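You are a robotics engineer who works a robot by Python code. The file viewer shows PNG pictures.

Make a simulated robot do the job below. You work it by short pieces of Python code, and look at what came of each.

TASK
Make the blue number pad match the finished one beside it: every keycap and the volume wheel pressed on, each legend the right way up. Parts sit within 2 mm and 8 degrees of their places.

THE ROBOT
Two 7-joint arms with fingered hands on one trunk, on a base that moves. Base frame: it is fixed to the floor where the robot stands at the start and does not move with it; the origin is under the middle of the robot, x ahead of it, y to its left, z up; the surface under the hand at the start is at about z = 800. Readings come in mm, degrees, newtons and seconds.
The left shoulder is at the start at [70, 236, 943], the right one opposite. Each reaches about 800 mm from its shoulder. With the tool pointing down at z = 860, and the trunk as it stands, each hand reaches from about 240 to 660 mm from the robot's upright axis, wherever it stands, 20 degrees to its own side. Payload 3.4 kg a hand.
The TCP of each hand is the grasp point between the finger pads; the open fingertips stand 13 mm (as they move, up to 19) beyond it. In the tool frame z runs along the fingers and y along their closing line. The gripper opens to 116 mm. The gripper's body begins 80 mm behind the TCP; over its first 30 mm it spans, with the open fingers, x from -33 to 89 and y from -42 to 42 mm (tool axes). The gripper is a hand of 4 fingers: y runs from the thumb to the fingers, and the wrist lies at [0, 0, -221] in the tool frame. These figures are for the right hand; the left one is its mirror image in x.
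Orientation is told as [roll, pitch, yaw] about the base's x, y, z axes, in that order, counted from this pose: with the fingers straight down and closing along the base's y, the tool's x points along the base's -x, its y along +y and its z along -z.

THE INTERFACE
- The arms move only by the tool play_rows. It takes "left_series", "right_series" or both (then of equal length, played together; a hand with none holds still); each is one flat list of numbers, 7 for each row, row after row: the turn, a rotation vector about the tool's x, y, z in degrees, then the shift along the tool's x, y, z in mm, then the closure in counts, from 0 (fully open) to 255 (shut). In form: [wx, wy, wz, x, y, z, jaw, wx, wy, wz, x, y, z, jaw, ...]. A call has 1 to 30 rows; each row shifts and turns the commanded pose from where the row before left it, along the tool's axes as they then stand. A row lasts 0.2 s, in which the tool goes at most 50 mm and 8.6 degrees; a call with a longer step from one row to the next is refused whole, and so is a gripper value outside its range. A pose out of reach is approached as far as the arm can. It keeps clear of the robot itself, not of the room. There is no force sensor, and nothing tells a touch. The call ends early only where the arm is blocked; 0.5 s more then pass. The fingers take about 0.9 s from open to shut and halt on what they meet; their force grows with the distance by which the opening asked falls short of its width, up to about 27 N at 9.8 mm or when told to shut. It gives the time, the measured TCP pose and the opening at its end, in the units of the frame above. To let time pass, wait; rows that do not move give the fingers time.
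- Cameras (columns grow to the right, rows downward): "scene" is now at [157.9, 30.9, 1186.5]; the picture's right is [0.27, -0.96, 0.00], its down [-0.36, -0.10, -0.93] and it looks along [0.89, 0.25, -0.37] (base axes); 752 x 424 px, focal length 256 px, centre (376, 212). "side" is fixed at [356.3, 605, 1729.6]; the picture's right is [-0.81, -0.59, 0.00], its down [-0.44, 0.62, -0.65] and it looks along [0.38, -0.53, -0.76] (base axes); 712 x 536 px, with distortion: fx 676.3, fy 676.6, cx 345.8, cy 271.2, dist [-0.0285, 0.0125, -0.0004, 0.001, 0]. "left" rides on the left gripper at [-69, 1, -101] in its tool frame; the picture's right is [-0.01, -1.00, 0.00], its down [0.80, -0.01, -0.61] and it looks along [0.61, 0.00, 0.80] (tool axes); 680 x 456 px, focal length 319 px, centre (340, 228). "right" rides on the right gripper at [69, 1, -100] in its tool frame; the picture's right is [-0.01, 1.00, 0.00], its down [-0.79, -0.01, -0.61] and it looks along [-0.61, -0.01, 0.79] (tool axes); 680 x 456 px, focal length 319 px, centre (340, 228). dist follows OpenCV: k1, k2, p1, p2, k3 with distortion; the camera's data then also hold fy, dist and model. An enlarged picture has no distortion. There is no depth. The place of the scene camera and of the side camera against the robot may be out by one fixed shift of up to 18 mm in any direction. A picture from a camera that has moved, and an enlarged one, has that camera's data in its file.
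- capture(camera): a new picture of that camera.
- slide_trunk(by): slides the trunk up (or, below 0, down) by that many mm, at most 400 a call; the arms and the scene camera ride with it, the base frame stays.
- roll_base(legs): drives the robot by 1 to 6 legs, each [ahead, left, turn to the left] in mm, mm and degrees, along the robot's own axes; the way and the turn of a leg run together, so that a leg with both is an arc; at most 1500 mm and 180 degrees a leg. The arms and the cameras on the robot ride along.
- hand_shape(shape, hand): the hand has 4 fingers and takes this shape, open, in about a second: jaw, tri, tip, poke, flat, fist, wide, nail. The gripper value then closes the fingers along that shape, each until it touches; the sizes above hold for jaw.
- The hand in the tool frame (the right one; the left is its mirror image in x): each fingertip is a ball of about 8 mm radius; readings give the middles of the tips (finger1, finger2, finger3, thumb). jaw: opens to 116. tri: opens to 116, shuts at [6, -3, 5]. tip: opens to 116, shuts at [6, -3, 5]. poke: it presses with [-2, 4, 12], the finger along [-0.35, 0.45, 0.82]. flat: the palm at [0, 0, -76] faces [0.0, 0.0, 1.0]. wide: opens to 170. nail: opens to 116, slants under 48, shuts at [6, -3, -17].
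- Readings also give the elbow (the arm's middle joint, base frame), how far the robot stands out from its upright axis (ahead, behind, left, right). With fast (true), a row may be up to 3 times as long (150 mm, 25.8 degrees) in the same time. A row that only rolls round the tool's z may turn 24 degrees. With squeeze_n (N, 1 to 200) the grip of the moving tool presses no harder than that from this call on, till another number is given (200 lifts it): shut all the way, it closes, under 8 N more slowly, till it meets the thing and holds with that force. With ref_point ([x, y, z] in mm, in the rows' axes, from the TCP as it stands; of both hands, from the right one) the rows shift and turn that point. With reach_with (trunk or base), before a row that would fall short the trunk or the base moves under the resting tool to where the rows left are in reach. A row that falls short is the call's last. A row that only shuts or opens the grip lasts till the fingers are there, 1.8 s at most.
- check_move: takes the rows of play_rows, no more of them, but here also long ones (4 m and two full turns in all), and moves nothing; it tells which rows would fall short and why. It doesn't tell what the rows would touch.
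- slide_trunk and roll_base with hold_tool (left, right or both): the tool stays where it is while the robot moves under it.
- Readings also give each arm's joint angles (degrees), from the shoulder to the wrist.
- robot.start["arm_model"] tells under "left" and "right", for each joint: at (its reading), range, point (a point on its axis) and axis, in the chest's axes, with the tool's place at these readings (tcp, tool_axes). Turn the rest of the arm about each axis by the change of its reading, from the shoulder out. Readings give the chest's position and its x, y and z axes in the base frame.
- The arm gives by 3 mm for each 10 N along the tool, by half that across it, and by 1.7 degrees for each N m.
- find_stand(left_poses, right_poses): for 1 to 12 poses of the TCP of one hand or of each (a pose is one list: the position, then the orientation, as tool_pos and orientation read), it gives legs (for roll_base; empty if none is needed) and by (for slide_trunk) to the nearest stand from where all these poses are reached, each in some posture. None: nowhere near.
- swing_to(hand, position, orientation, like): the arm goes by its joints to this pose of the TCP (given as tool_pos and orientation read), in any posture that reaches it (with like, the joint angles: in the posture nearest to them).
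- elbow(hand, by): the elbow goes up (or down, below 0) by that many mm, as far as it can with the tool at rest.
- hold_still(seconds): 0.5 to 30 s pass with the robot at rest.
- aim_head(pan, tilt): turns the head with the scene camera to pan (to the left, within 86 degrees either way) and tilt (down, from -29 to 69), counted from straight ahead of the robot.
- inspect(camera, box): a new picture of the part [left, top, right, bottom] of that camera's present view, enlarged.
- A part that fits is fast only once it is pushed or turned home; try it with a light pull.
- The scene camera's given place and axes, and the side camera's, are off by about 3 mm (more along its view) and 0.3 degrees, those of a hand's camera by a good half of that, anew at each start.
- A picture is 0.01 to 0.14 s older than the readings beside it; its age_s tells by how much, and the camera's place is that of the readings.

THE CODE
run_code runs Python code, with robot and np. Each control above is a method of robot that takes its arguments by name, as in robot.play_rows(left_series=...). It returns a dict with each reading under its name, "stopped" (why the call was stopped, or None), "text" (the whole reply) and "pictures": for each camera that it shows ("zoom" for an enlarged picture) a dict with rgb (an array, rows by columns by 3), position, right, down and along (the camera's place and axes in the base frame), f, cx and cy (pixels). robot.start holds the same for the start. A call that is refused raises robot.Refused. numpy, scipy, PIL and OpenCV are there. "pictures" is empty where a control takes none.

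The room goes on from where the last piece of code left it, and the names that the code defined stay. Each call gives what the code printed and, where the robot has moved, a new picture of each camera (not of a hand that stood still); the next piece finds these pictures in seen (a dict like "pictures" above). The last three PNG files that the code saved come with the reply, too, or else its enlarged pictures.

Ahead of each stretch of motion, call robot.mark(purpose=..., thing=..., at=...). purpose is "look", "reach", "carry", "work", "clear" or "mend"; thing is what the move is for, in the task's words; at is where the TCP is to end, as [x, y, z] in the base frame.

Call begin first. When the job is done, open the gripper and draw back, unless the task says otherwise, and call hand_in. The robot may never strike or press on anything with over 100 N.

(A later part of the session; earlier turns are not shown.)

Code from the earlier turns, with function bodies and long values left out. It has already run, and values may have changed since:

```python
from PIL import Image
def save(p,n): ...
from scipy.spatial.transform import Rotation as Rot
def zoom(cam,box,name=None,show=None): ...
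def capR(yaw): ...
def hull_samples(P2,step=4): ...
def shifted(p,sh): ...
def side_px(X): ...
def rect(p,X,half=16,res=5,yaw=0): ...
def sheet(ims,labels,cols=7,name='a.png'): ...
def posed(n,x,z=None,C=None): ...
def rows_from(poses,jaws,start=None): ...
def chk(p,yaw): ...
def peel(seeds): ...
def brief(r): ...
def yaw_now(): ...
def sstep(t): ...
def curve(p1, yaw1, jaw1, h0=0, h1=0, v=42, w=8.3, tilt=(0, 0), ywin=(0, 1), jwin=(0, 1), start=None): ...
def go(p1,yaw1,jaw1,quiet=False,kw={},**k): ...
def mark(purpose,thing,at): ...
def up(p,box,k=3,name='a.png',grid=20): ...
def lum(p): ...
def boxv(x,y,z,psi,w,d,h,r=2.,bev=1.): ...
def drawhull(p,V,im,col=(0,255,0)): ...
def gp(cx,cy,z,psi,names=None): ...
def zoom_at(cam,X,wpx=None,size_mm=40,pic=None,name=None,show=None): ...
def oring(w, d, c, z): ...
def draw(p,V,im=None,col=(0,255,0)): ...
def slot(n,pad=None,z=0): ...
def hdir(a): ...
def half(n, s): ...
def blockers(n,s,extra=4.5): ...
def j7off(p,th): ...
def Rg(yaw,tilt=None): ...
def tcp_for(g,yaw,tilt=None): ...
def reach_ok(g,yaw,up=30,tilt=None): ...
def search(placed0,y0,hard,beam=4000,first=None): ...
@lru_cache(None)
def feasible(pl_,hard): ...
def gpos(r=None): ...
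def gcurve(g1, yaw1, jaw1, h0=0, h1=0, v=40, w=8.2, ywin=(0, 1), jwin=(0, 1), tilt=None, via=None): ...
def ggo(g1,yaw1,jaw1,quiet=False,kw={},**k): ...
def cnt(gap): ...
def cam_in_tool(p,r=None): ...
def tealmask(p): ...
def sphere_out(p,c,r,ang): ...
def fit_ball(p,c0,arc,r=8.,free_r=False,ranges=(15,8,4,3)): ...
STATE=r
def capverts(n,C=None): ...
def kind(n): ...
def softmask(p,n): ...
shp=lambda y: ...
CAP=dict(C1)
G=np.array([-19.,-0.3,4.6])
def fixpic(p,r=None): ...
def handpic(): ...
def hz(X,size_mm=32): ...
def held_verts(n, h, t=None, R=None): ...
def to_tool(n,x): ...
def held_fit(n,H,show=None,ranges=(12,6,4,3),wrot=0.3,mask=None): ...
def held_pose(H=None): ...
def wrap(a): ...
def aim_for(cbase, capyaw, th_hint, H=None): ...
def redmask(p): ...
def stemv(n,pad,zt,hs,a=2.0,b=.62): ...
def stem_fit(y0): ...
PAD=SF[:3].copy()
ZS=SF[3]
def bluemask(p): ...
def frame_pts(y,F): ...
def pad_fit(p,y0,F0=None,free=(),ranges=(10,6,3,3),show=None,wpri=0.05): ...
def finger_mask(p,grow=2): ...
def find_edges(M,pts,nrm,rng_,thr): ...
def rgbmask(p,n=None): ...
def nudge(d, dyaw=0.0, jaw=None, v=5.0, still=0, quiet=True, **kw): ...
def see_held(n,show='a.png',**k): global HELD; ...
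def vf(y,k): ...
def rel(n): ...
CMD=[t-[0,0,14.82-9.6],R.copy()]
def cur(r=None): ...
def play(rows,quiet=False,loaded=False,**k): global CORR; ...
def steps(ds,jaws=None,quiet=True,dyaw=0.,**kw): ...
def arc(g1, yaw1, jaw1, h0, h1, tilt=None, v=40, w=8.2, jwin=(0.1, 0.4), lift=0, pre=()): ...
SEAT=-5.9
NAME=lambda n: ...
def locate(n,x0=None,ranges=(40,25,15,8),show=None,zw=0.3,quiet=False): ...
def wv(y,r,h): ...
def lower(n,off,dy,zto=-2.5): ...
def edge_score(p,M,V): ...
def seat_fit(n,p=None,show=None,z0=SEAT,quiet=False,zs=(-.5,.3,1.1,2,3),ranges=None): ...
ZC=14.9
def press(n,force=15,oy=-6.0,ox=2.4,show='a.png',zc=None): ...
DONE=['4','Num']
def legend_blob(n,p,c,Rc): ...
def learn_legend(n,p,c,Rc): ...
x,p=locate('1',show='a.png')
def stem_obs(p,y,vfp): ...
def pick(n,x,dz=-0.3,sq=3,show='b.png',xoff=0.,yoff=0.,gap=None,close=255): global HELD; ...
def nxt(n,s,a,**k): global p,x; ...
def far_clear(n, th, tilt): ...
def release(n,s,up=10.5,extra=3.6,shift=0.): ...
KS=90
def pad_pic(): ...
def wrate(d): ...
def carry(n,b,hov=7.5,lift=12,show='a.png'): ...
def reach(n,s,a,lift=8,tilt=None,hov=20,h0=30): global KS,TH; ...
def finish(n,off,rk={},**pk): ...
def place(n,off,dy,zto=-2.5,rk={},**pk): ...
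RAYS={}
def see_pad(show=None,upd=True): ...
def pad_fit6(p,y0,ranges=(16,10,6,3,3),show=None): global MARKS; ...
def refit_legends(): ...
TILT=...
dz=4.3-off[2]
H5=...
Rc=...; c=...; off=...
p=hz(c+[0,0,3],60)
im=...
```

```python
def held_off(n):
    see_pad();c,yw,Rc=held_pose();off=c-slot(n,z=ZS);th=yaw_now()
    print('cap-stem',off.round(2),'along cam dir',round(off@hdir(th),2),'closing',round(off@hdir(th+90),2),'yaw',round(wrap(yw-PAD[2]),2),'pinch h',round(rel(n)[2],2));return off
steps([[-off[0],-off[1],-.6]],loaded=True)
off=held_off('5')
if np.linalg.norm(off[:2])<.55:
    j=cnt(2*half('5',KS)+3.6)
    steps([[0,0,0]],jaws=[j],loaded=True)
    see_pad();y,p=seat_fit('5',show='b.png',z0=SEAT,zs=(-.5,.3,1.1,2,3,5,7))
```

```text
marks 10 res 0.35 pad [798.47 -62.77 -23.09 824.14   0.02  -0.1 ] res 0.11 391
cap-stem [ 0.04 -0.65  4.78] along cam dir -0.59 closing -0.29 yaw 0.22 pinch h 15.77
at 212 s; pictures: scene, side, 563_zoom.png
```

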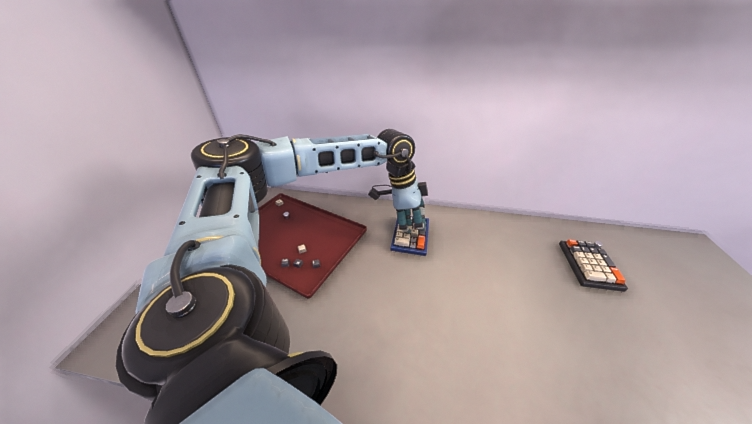

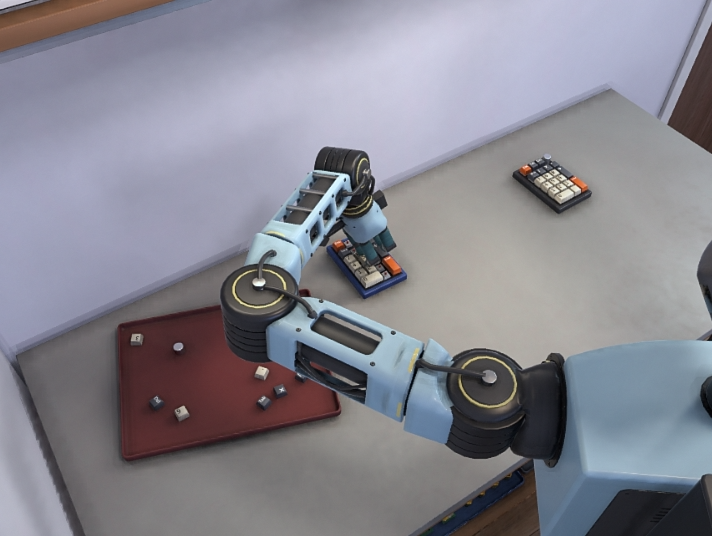

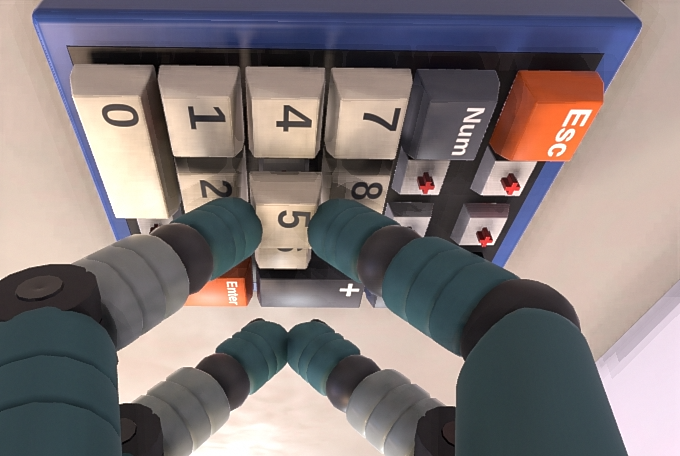

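```python
print((CMD[0]+CMD[1]@G-gpos()).round(2))
steps([[0,0,1.3]],loaded=True)
off=held_off('5');print((CMD[0]+CMD[1]@G-gpos()).round(2))
```

```text
[-0.04  0.17 -0.06]
   marks 9 res 0.32 pad [798.55 -62.79 -23.   824.16   0.07  -0.1 ] res 0.12 379
cap-stem [ 0.15 -0.33  4.76] along cam dir -0.24 closing -0.26 yaw 0.24 pinch h 15.74
[-0.22 -0.14  1.24]
at 212 s; pictures: scene, side, 566_zoom.png
```

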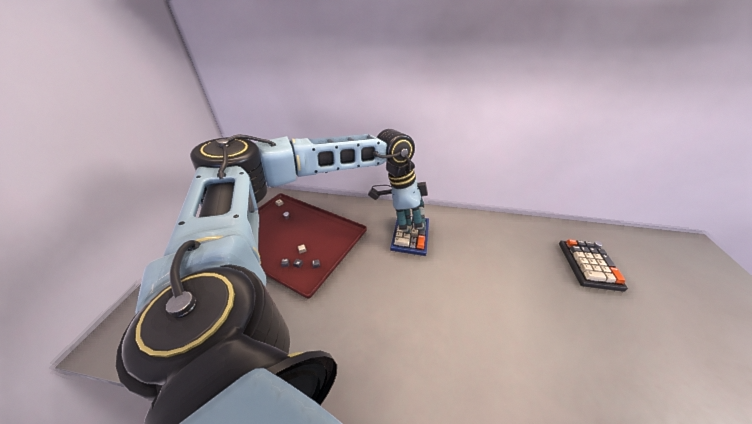

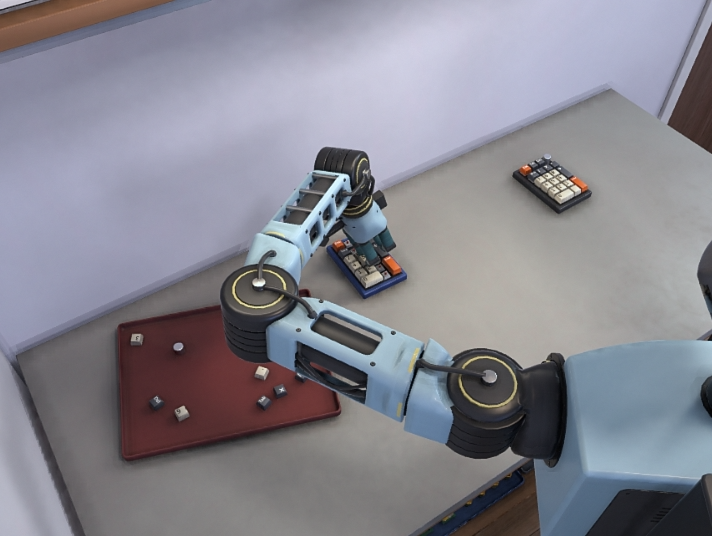

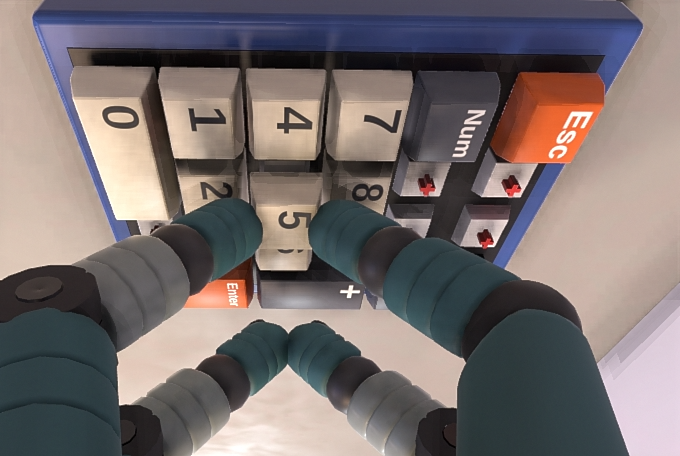

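```python
y=release('5',KS,up=3.5)
```

```text
marks 11 res 0.35 pad [799.42 -63.2  -23.1  824.6    0.09  -0.11] res 0.11 391
5 seat: xy [-0.99 -2.18] z-stem top -6.33 yaw -0.3 res 0.18 185
at 214 s; pictures: scene, left, side, b.png
```

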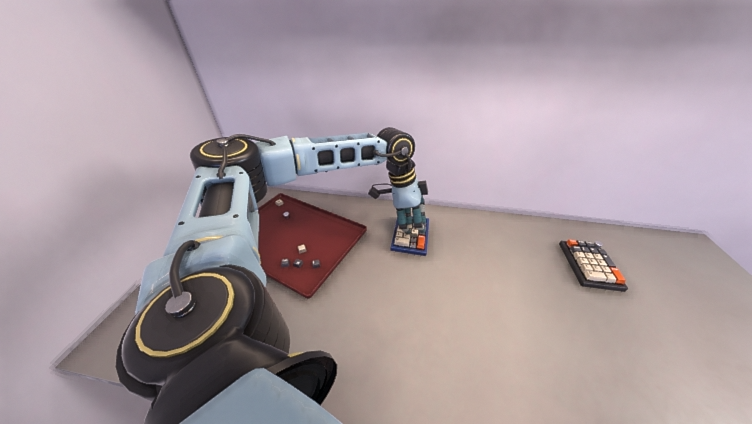

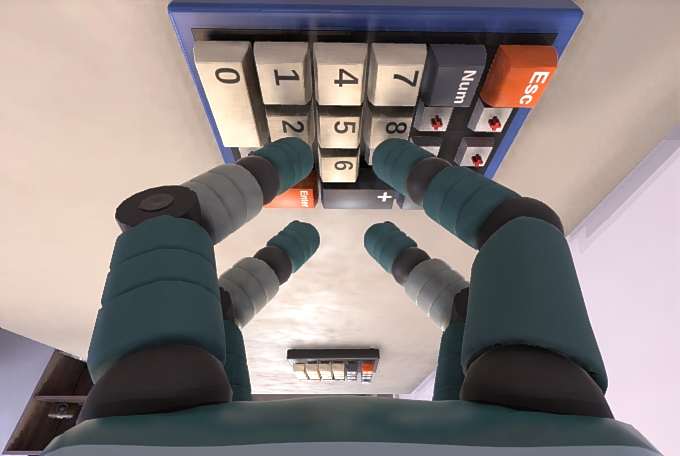

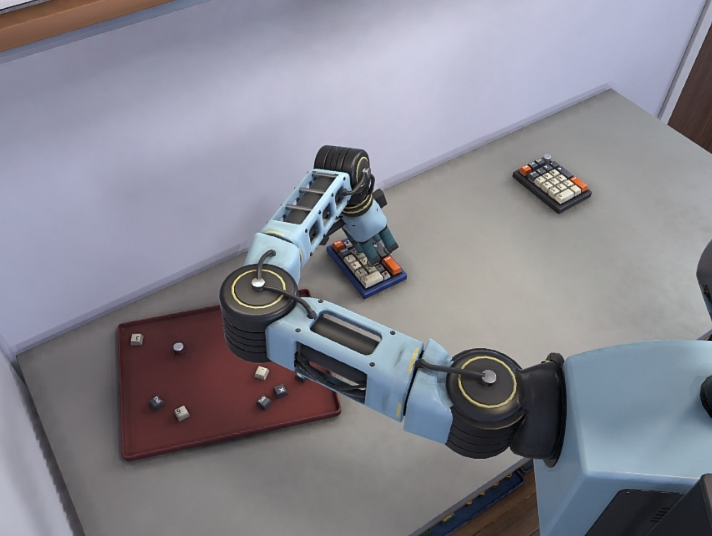

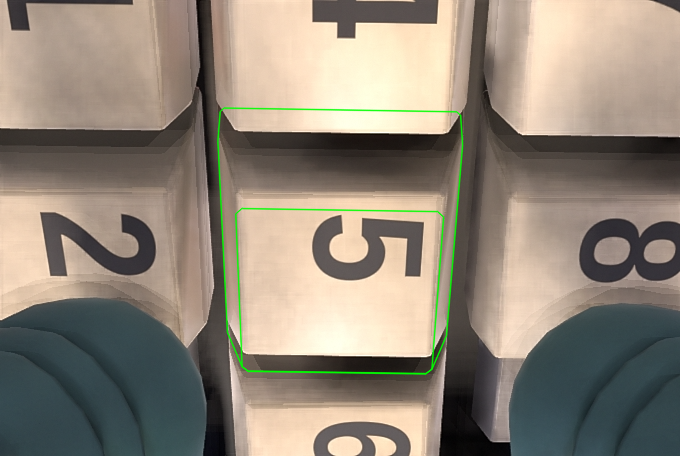

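```python
print(ZC,SEAT,CAP);print(MARKS);print({k:len(v) for k,v in RAYS.items()})
print(refit_legends())
P5pre=hz(slot('5',z=ZS+5),62);Image.fromarray(P5pre['rgb']).save('a.png')
```

```text
14.9 -5.9 {'b': np.float64(17.681359015440123), 't': np.float64(14.746380609153878), 'h': np.float64(10.082191256561314), 'h1': np.float64(3.997829781883362), 'cb': np.float64(0.20051797972126845), 'ct': np.float64(0.4505261919845815)}
{'Esc': [-0.2, 0.5], 'Tab': [0.4, -0.5], 'Del': [0.1, -0.9], 'Num': [-0.8, 0.5], '/': [0.3, -0.4], '7': [0.1, -0.6], '+': [0.5, -0.0], '4': [0.0, -0.3], '6': [0.5, 0.1], '1': [-0.0, -0.7], '0': [-0.1, -0.3]}
{'Num': 10, '8': 7, 'Esc': 9, '-': 1, '+': 6, '1': 15, '4': 11, '2': 10, '7': 7, '6': 2, 'Enter': 2, '0': 6}
legend plane 0.55 13.2 1.98
0.5499999999999998
at 214 s; pictures: a.png
```

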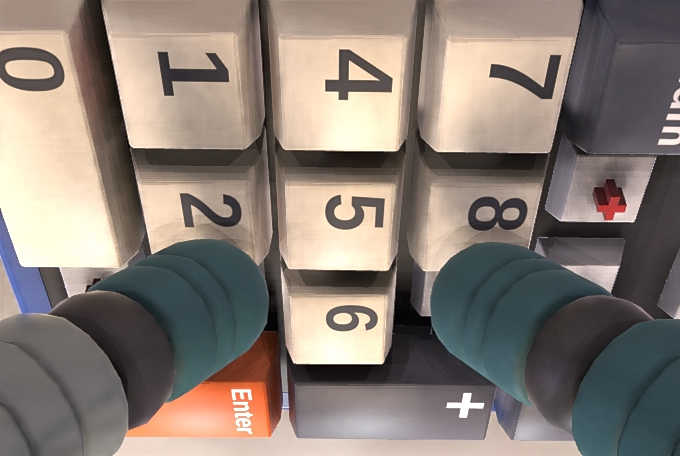

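```python
import linecache,re
print(press.__code__.co_filename)
ks=[k for k in linecache.cache if k.startswith(press.__code__.co_filename[:5])]
print(len(ks))
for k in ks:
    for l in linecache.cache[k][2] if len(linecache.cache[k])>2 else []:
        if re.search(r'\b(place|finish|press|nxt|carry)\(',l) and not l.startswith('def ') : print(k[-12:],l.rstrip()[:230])
```

```text
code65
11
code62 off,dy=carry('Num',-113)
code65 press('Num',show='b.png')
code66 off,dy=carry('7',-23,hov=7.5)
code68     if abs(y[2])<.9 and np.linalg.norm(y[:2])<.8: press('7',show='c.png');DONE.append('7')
at 214 s; pictures: none, as the robot has not moved
```

```python
ks=sorted([k for k in linecache.cache if re.fullmatch(r'code\d+',k)],key=lambda k:int(k[4:]))
print(len(ks),ks[-1])
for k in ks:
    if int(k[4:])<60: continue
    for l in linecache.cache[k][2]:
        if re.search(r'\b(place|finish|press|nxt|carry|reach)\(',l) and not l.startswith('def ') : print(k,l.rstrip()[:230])
```

```text
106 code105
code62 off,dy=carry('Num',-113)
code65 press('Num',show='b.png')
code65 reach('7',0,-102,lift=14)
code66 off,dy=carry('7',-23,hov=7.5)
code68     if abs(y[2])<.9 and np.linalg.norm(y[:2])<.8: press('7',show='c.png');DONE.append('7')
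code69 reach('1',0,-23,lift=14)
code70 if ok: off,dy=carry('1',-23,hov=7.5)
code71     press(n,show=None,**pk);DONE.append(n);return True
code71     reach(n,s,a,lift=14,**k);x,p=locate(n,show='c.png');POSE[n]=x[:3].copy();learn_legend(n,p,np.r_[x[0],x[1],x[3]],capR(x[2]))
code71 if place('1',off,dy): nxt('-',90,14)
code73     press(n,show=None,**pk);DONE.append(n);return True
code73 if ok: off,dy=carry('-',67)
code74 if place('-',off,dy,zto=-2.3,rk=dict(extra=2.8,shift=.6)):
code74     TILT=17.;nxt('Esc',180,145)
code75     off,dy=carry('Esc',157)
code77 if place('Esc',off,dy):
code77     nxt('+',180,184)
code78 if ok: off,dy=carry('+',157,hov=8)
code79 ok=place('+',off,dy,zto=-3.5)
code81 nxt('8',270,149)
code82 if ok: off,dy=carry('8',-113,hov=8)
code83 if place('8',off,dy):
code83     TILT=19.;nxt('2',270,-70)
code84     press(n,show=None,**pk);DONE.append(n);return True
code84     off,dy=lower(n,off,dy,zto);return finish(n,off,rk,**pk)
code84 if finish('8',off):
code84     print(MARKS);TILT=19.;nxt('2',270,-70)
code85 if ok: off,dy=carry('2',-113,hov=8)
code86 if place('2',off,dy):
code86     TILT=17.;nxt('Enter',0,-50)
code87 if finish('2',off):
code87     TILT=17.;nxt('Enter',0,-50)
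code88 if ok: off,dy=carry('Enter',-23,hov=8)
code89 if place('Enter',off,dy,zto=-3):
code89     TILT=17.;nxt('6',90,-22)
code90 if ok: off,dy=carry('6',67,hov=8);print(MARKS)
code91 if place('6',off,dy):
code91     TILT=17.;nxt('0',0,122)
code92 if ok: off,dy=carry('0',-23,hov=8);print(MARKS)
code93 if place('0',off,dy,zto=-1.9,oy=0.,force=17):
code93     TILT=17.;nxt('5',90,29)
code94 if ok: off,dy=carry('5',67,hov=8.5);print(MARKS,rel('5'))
at 214 s; pictures: none, as the robot has not moved
```

```python
NAIL=G+Rg(0).T@np.array([2.4,6.0,-10.2])   # lowest point of finger1 when shut, tool frame
print(TILT,NAIL)
def press2(n,force=15,roll=9.,top=4.7,rise=0.,at=None,h=3.5):
    th=yaw_now();Ra=CMD[1];n0=CMD[0]+Ra@NAIL;t,R=cur()
    R1=Rot.from_rotvec(-np.radians(roll)*hdir(th)).as_matrix()@Rg(th) if roll is not None else Ra
    tgt=(slot(n,z=ZS+top) if at is None else at)+(0 if rise else (n0-(t+R@NAIL)))*np.ones(3)
    rv=Rot.from_matrix(Ra.T@R1).as_rotvec();ez=np.array([0,0,1.]);poses=[];J=[]
    mark('work',NAME(n),tgt-R1@NAIL)
    if rise: n0=n0+ez*rise;poses.append((n0-Ra@NAIL,Ra));J.append(255)
    hi=tgt+ez*max(h,min(n0[2]-tgt[2],6))
    for a in (.55,1):
        Rk=Ra@Rot.from_rotvec(rv*a).as_matrix();poses.append((n0+(hi-n0)*a-Rk@NAIL,Rk));J.append(255 if a==1 or rise else 250)
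    lo=tgt-ez*force*.3
    for a in (.55,.85,1): poses.append((hi+(lo-hi)*a-R1@NAIL,R1));J.append(255)
    play(rows_from(poses,J,start=tuple(CMD)),True,loaded=True,squeeze_n=5)
    see_pad(upd=False);t,R=cur();d=t+R@NAIL-slot(n,z=ZS+top)
    print(n,'pressed: nail-centre cam dir',round(d@hdir(th),2),'closing',round(d@hdir(th+90),2),'z',round(d[2],2),'force about',round((d[2]+force*.3)/.3),'tips',STATE['left_fingertips'][0],STATE['left_fingertips'][3],'t',STATE['time_s'])
press2('5');DONE.append('5')
Image.fromarray(hz(slot('5',z=ZS+5),62)['rgb']).save('a.png')
```

```text
17.0 [-24.2773228    5.7         13.65261642]
   marks 10 res 0.27 pad [798.86 -63.13 -23.14 824.91   0.12  -0.11] res 0.1 434
5 pressed: nail-centre cam dir 0.23 closing 2.14 z -0.12 force about 15 tips [-19.2, 7.8, 3.9] [-18.0, -3.3, 4.3] t 215.1
at 215 s; pictures: scene, left, side, a.png
```

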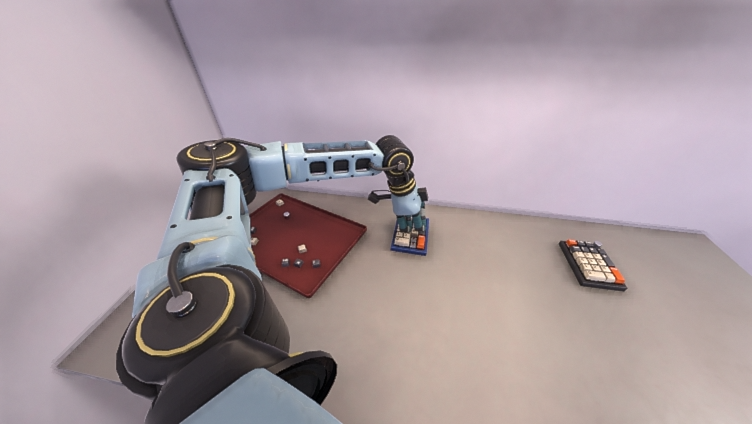

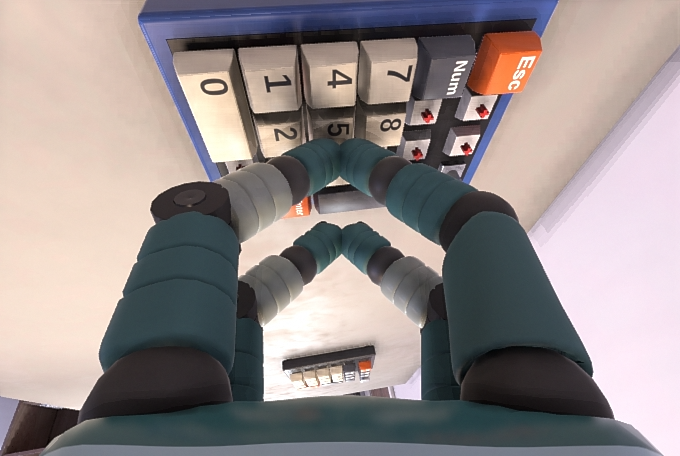

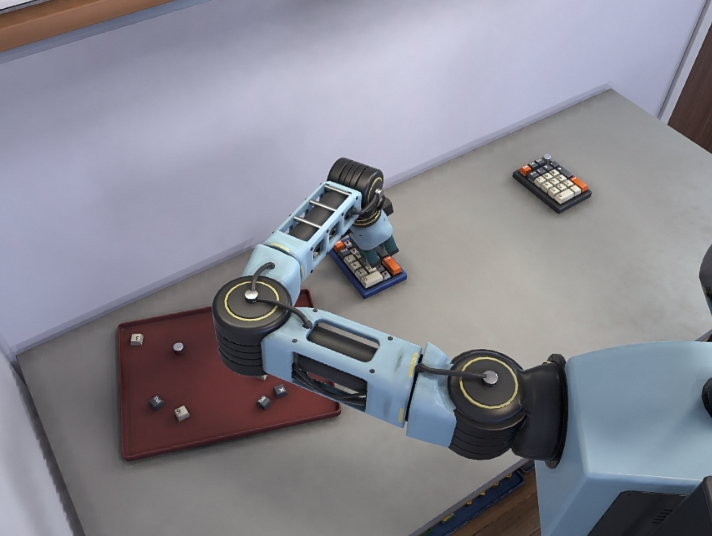

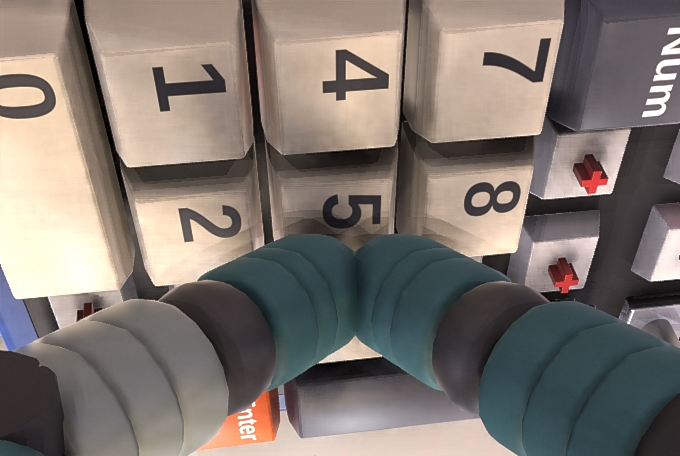

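```python
def press2(n,force=15,roll=9.,top=4.7,rise=0.,at=None,h=3.5,oy=-1.):
    th=yaw_now();Ra=CMD[1];n0=CMD[0]+Ra@NAIL;t,R=cur()
    R1=Rot.from_rotvec(-np.radians(roll)*hdir(th)).as_matrix()@Rg(th) if roll is not None else Ra
    tgt=(slot(n,z=ZS+top) if at is None else at)+oy*hdir(th+90)+(0 if rise else (n0-(t+R@NAIL)))*np.ones(3)
    rv=Rot.from_matrix(Ra.T@R1).as_rotvec();ez=np.array([0,0,1.]);poses=[];J=[]
    mark('work',NAME(n),tgt-R1@NAIL)
    if rise: n0=n0+ez*rise;poses.append((n0-Ra@NAIL,Ra));J.append(255)
    hi=tgt+ez*max(h,min(n0[2]-tgt[2],6))
    for a in (.65,1):
        Rk=Ra@Rot.from_rotvec(rv*a).as_matrix();poses.append((n0+(hi-n0)*a-Rk@NAIL,Rk));J.append(255 if a==1 or rise else 250)
    lo=tgt-ez*force*.3
    for a in (.1,.5,.85,1): poses.append((hi+(lo-hi)*a-R1@NAIL,R1));J.append(255)
    play(rows_from(poses,J,start=tuple(CMD)),True,loaded=True,squeeze_n=5)
    see_pad(upd=False);t,R=cur();d=t+R@NAIL-slot(n,z=ZS+top)
    print(n,'pressed: nail-centre cam dir',round(d@hdir(th),2),'closing',round(d@hdir(th+90),2),'z',round(d[2],2),'force about',round((d[2]+force*.3)/.3),'tips',STATE['left_fingertips'][0],STATE['left_fingertips'][3],'t',STATE['time_s'])
print('cmd nail - read nail',(CMD[0]+CMD[1]@NAIL-cur()[0]-cur()[1]@NAIL).round(2),yaw_now())
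press2('4',roll=None,rise=9.)
Image.fromarray(hz(slot('4',z=ZS+5),62)['rgb']).save('a.png')
```

```text
cmd nail - read nail [ 1.26 -0.68 -3.69] 64.3
   marks 4 res 0.77 pad [799.96 -62.57 -23.1  824.74   0.01   0.03] res 0.11 481
4 pressed: nail-centre cam dir -0.86 closing 0.08 z -0.08 force about 15 tips [-19.1, 6.0, 4.5] [-18.2, -4.5, 5.1] t 216.9
at 217 s; pictures: scene, left, side, a.png
```

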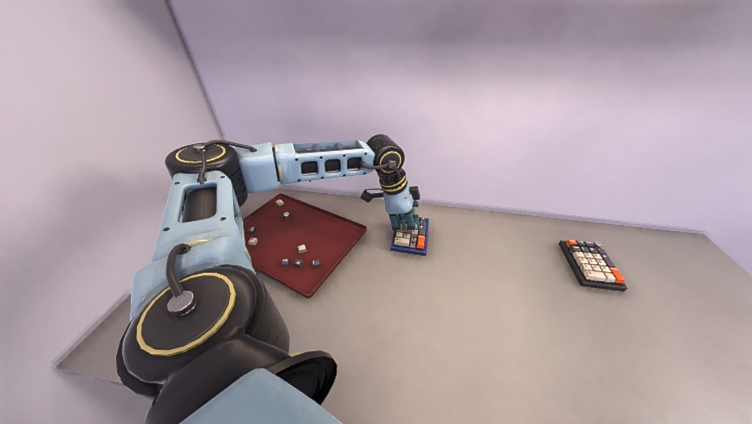

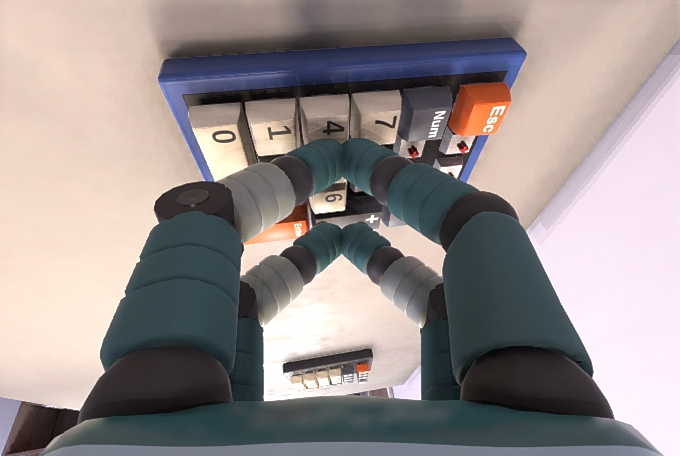

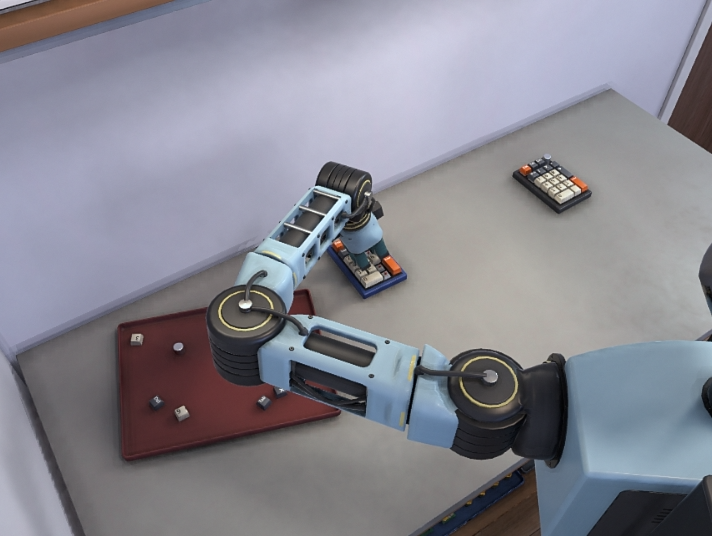

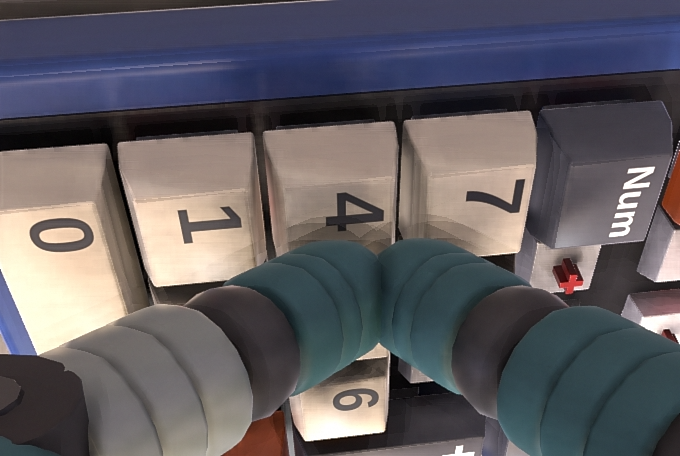

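```python
KS=270;print(far_clear('x',61,19))
TILT=19.;nxt('x',270,61)
```

```text
(np.float64(2.2715898693719545), '/')
arrived, off by [-0.4 -0.1 -0.1] rows 11 q [95.8, 132.2, -98.6, 120.0, -77.2, 82.1, 17.4] t 219.6
x at [758.05 234.94 150.95 802.96] res 0.66 235 | cap-pinch x,y -0.33 0.15 delta 20.67
   legend x (array([-3.  ,  2.49, 10.08]), np.float64(18.72))
at 220 s; pictures: scene, left, side, c.png
```

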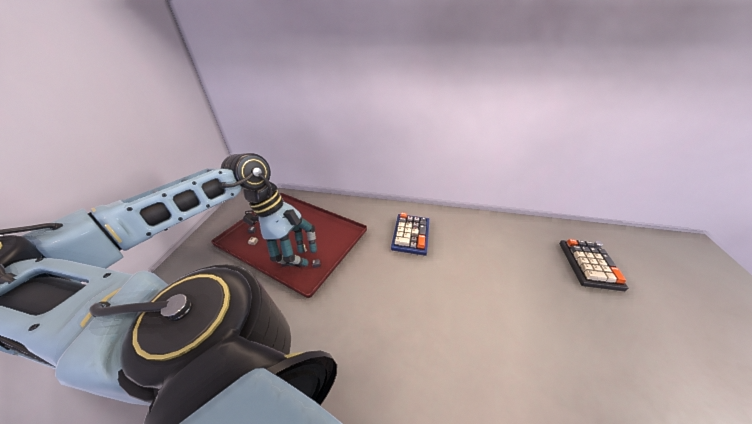

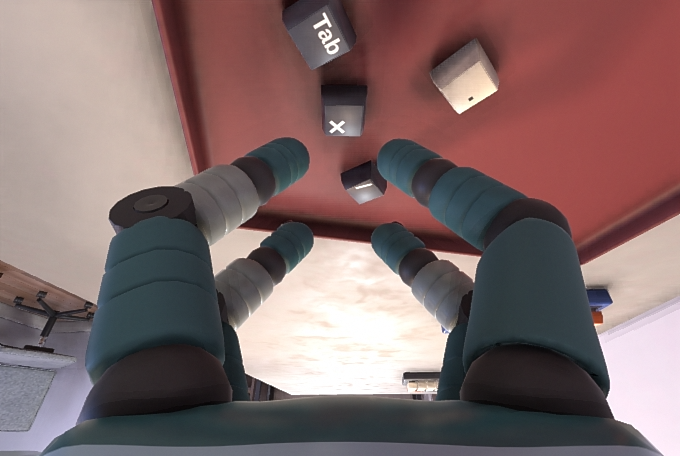

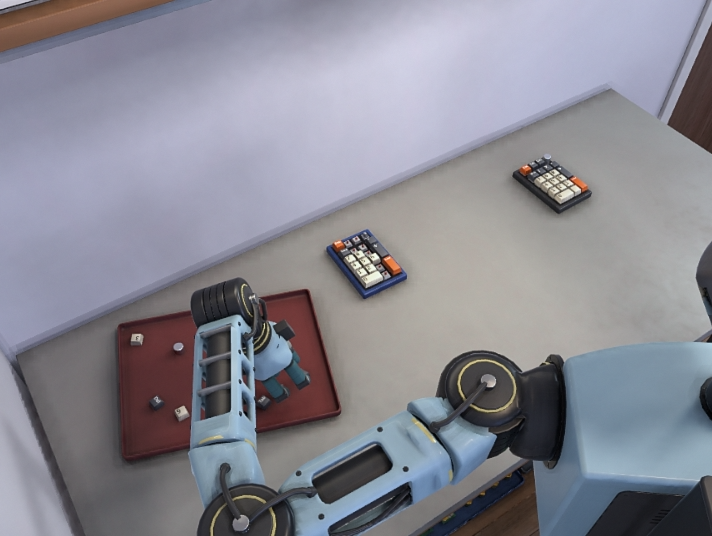

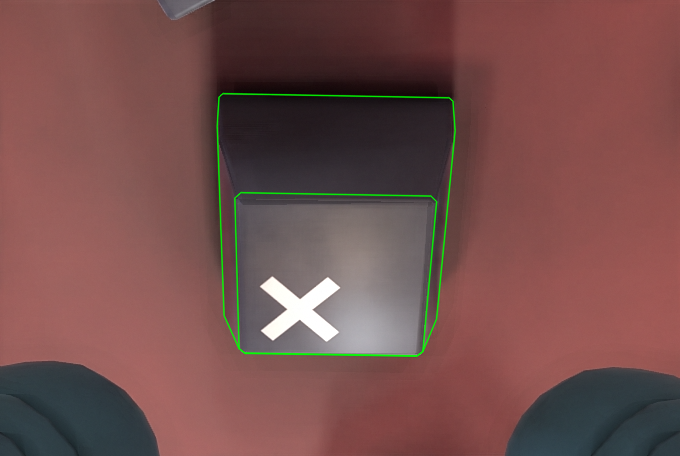

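```python
DH=refit_legends()
ok=pick('x',x,dz=-.5)
print(ok)
if ok: off,dy=carry('x',-113,hov=8)
```

```text
legend plane 0.55 13.63 2.01
x at [756.21 235.42 150.47 804.42] res 0.33 161 | cap-pinch x,y 0.48 1.52 delta 0.65
gap 8.7 tips [-19.1, 14.4, 5.1] [-17.9, -13.3, 4.6] t 221.5
True
arrived, off by [ 0.2 -0.3 -1.4] rows 21 q [94.4, 48.8, -101.8, 69.1, -94.6, 98.7, -123.3] t 226.5
   marks 8 res 0.46 pad [798.75 -63.48 -23.08 824.2   -0.05  -0.01] res 0.12 406
held shift [-0.12 -0.12 -0.84] rot [0.2 0.  0.1] res 0.24 166 | base-pinch [  1.49  -0.23 -11.57]
cap-stem top [0.15 0.15 6.25] yaw err 0.31 tilt [-0.1 -0.3] gap 6.5 tips y [15.6, 5.4, -7.2, -12.5]
at 226 s; pictures: scene, left, side, b.png, a.png
```

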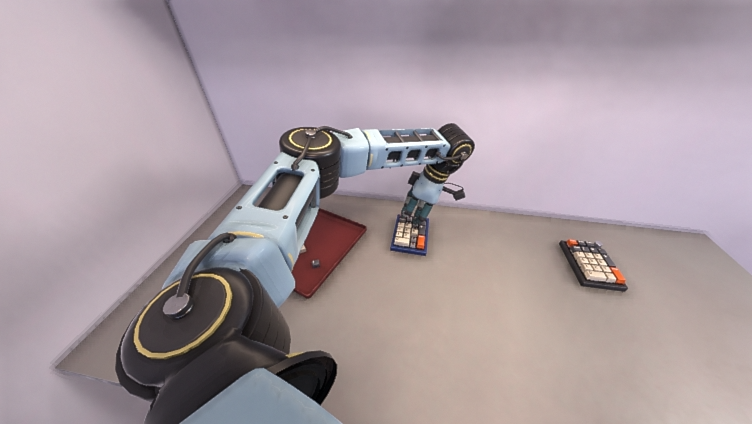

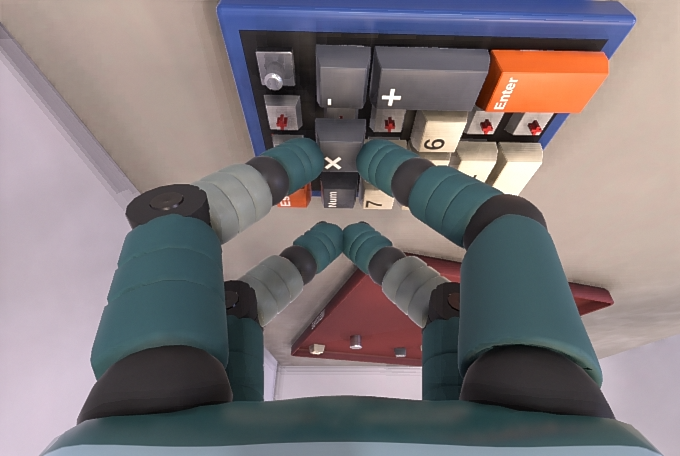

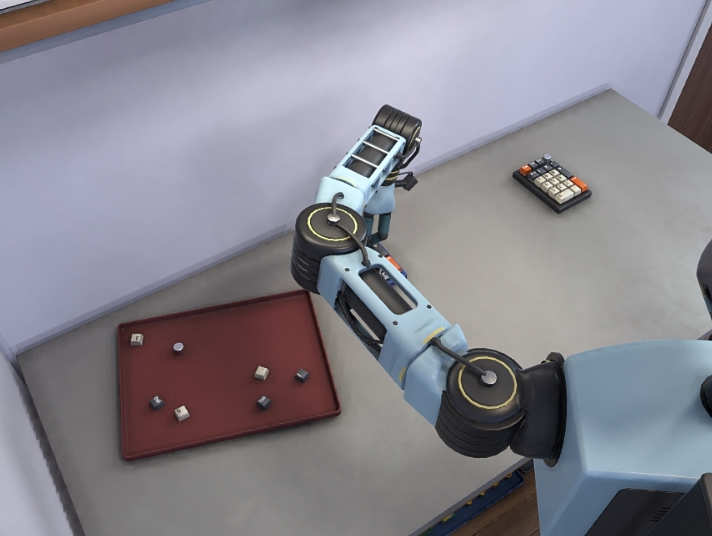

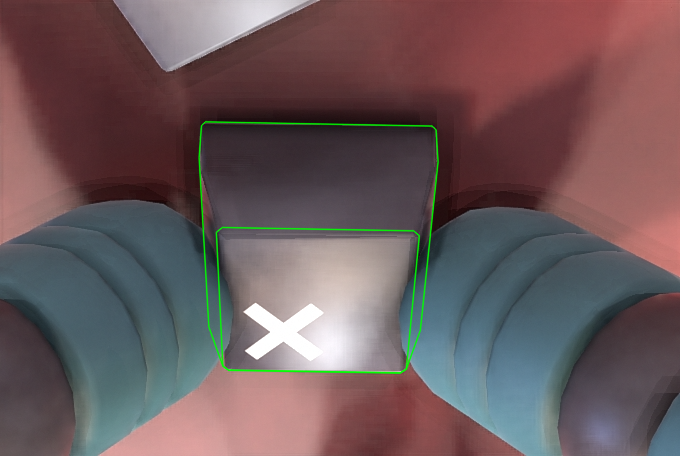

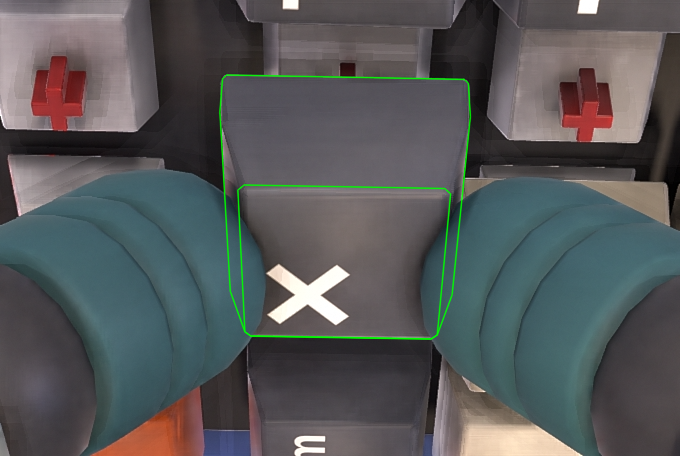

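```python
if place('x',off,dy,zto=-2.3):
    KS=90;print(far_clear('.',-75,17),far_clear('.',-75,19))
    TILT=19.;nxt('.',90,-75)
```

```text
marks 7 res 0.49 pad [798.94 -63.71 -23.14 825.11  -0.03  -0.04] res 0.11 532
held shift [-0.04 -0.04  0.02] rot [ 1.1 -0.3  0.1] res 0.34 108 | base-pinch [  1.44  -0.28 -11.55]
cap-stem top [ 0.13 -0.24 -2.65] yaw err 0.51 tilt [-0.3 -1.4] gap 6.5 tips y [15.6, 5.4, -7.2, -12.5]
   marks 9 res 0.37 pad [798.94 -62.21 -23.11 825.    -0.04   0.01] res 0.13 411
x seat: xy [0.11 0.2 ] z-stem top -6.09 yaw 0.5 res 0.23 189
   marks 6 res 0.51 pad [798.52 -63.24 -23.07 825.94  -0.06  -0.02] res 0.12 400
pressed: pinch [ 1.8  -6.05 15.04] force about 15 tips [-18.8, 6.0, 3.7] [-17.7, -5.0, 4.7] t 231.0
(np.float64(3.0567267125231563), 'Tab') (np.float64(4.550566950572051), 'Tab')
arrived, off by [-0.8 -0.8  1. ] rows 12 q [101.0, 109.3, -104.5, 111.1, -99.3, 106.0, -103.3] t 234.0
. at [ 802.52  226.33 -164.11  803.81] res 0.24 234 | cap-pinch x,y 0.84 -0.17 delta 20.94
   legend . (array([-3.35,  1.1 , 10.08]), np.float64(2.4))
at 234 s; pictures: scene, left, side, a.png, b.png, c.png
```

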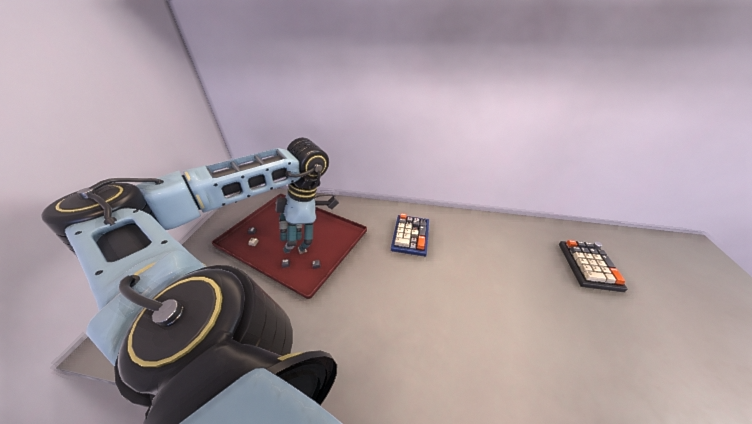

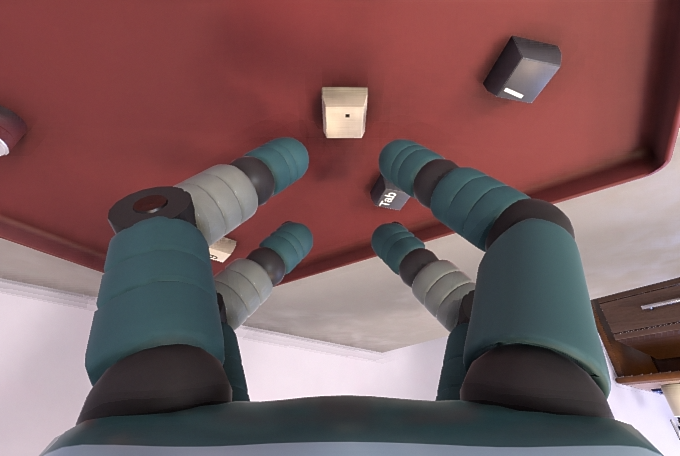

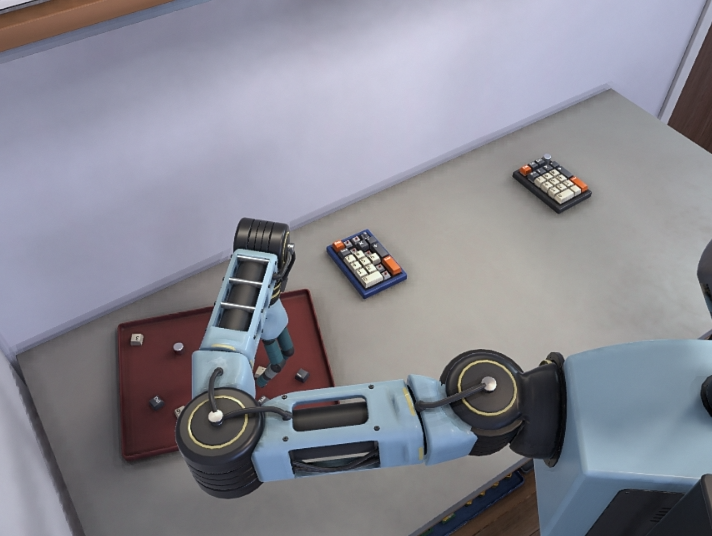

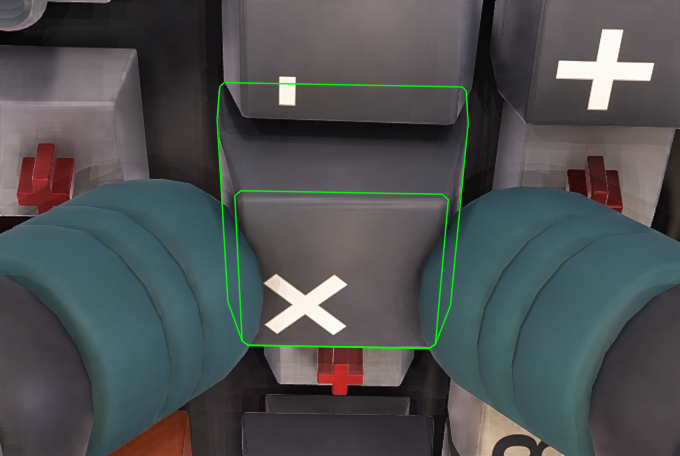

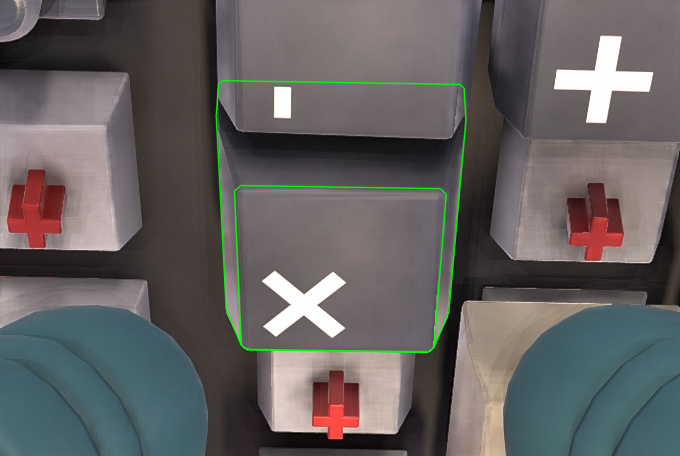

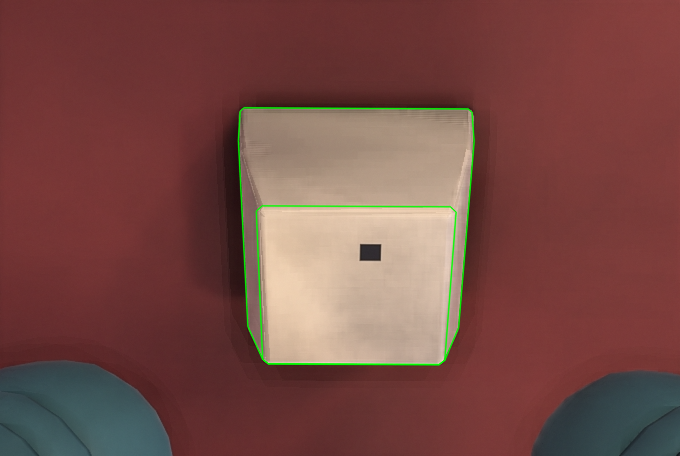

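```python
zoom('side',[505,150,600,215],'a.png',True)
zoom('scene',[550,232,640,297],'b.png',True)
```

```text
Traceback (most recent call last):
  File "code111", line 1, in <module>
    zoom('side',[505,150,600,215],'a.png',True)
    ~~~~^^^^^^^^^^^^^^^^^^^^^^^^^^^^^^^^^^^^^^^
  File "code12", line 6, in zoom
    if show: save(p,show)
             ~~~~^^^^^^^^
  File "code1", line 5, in save
    def save(p,n): Image.fromarray(np.asarray(p['rgb']).astype(np.uint8)).save(n)
                   ~~~~~~~~~~~~~~~~~~~~~~~~~~~~~~~~~~~~~~~~~~~~~~~~~~~~~~~~~~~^^^
ValueError: unknown file extension:
at 234 s; pictures: 604_zoom.png
```

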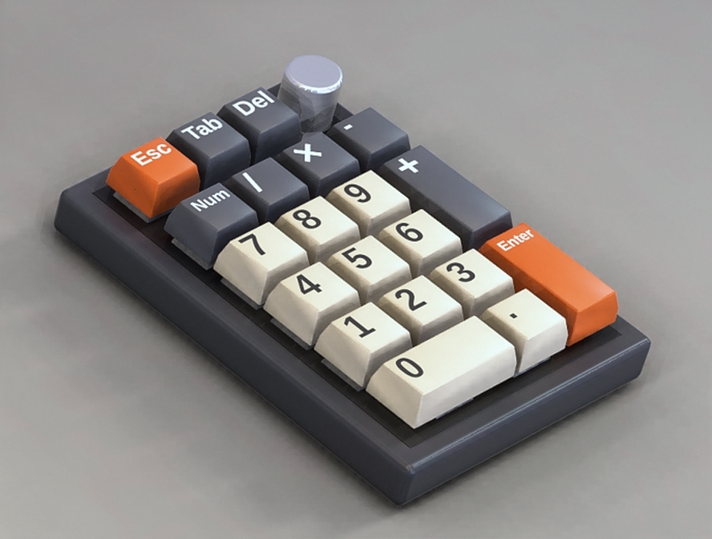

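```python
r=robot.inspect(camera='side',box=[560,179,588,200]);save(r['pictures']['zoom'],'a.png')
r=robot.inspect(camera='scene',box=[594,270,630,292]);save(r['pictures']['zoom'],'b.png')
```

```text
at 234 s; pictures: a.png, b.png
```

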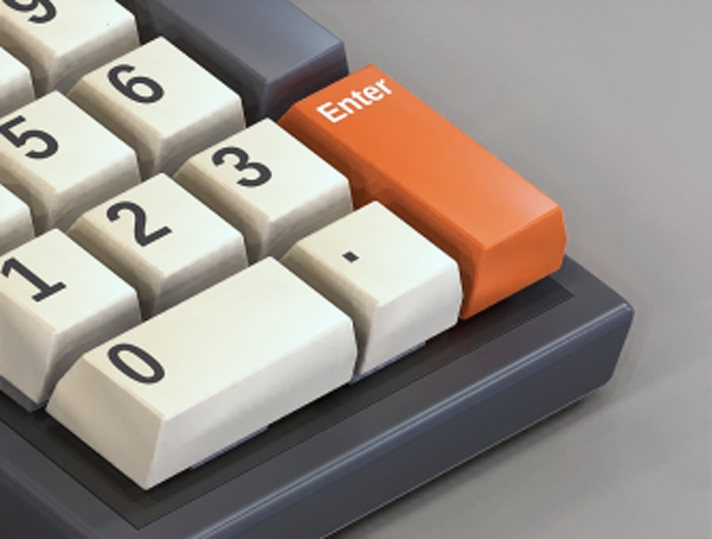

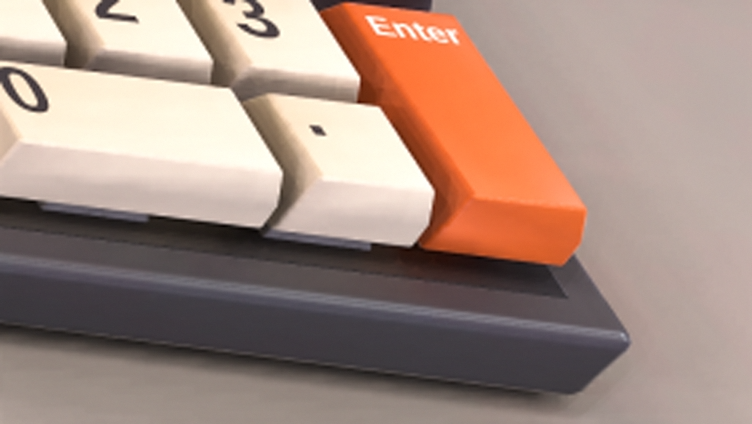

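```python
DH=refit_legends()
ok=pick('.',x,dz=-.5)
print(ok)
if ok: off,dy=carry('.',67,hov=8.5)
```

```text
legend plane 0.55 18.92 2.13
. at [ 802.25  227.46 -164.17  803.63] res 0.15 163 | cap-pinch x,y 0.38 1.43 delta 0.55
gap 10.6 tips [-18.7, 15.6, 5.4] [-18.4, -13.1, 5.1] t 235.9
True
arrived, off by [ 0.9 -1.   0.2] rows 21 q [98.7, 77.8, -104.0, 103.4, -79.9, 67.6, 59.6] t 240.8
   marks 12 res 0.35 pad [799.43 -63.78 -23.11 825.01   0.02  -0.06] res 0.12 361
held shift [1.24 2.78 1.94] rot [ 5.8 -2.5 -0.1] res 0.18 172 | base-pinch [-0.22  2.97 -8.7 ]
cap-stem top [ 1.46  2.57 10.36] yaw err -0.02 tilt [-2.5 -5.7] gap 9.0 tips y [15.1, 7.1, -7.2, -12.9]
at 241 s; pictures: scene, left, side, b.png, a.png
```

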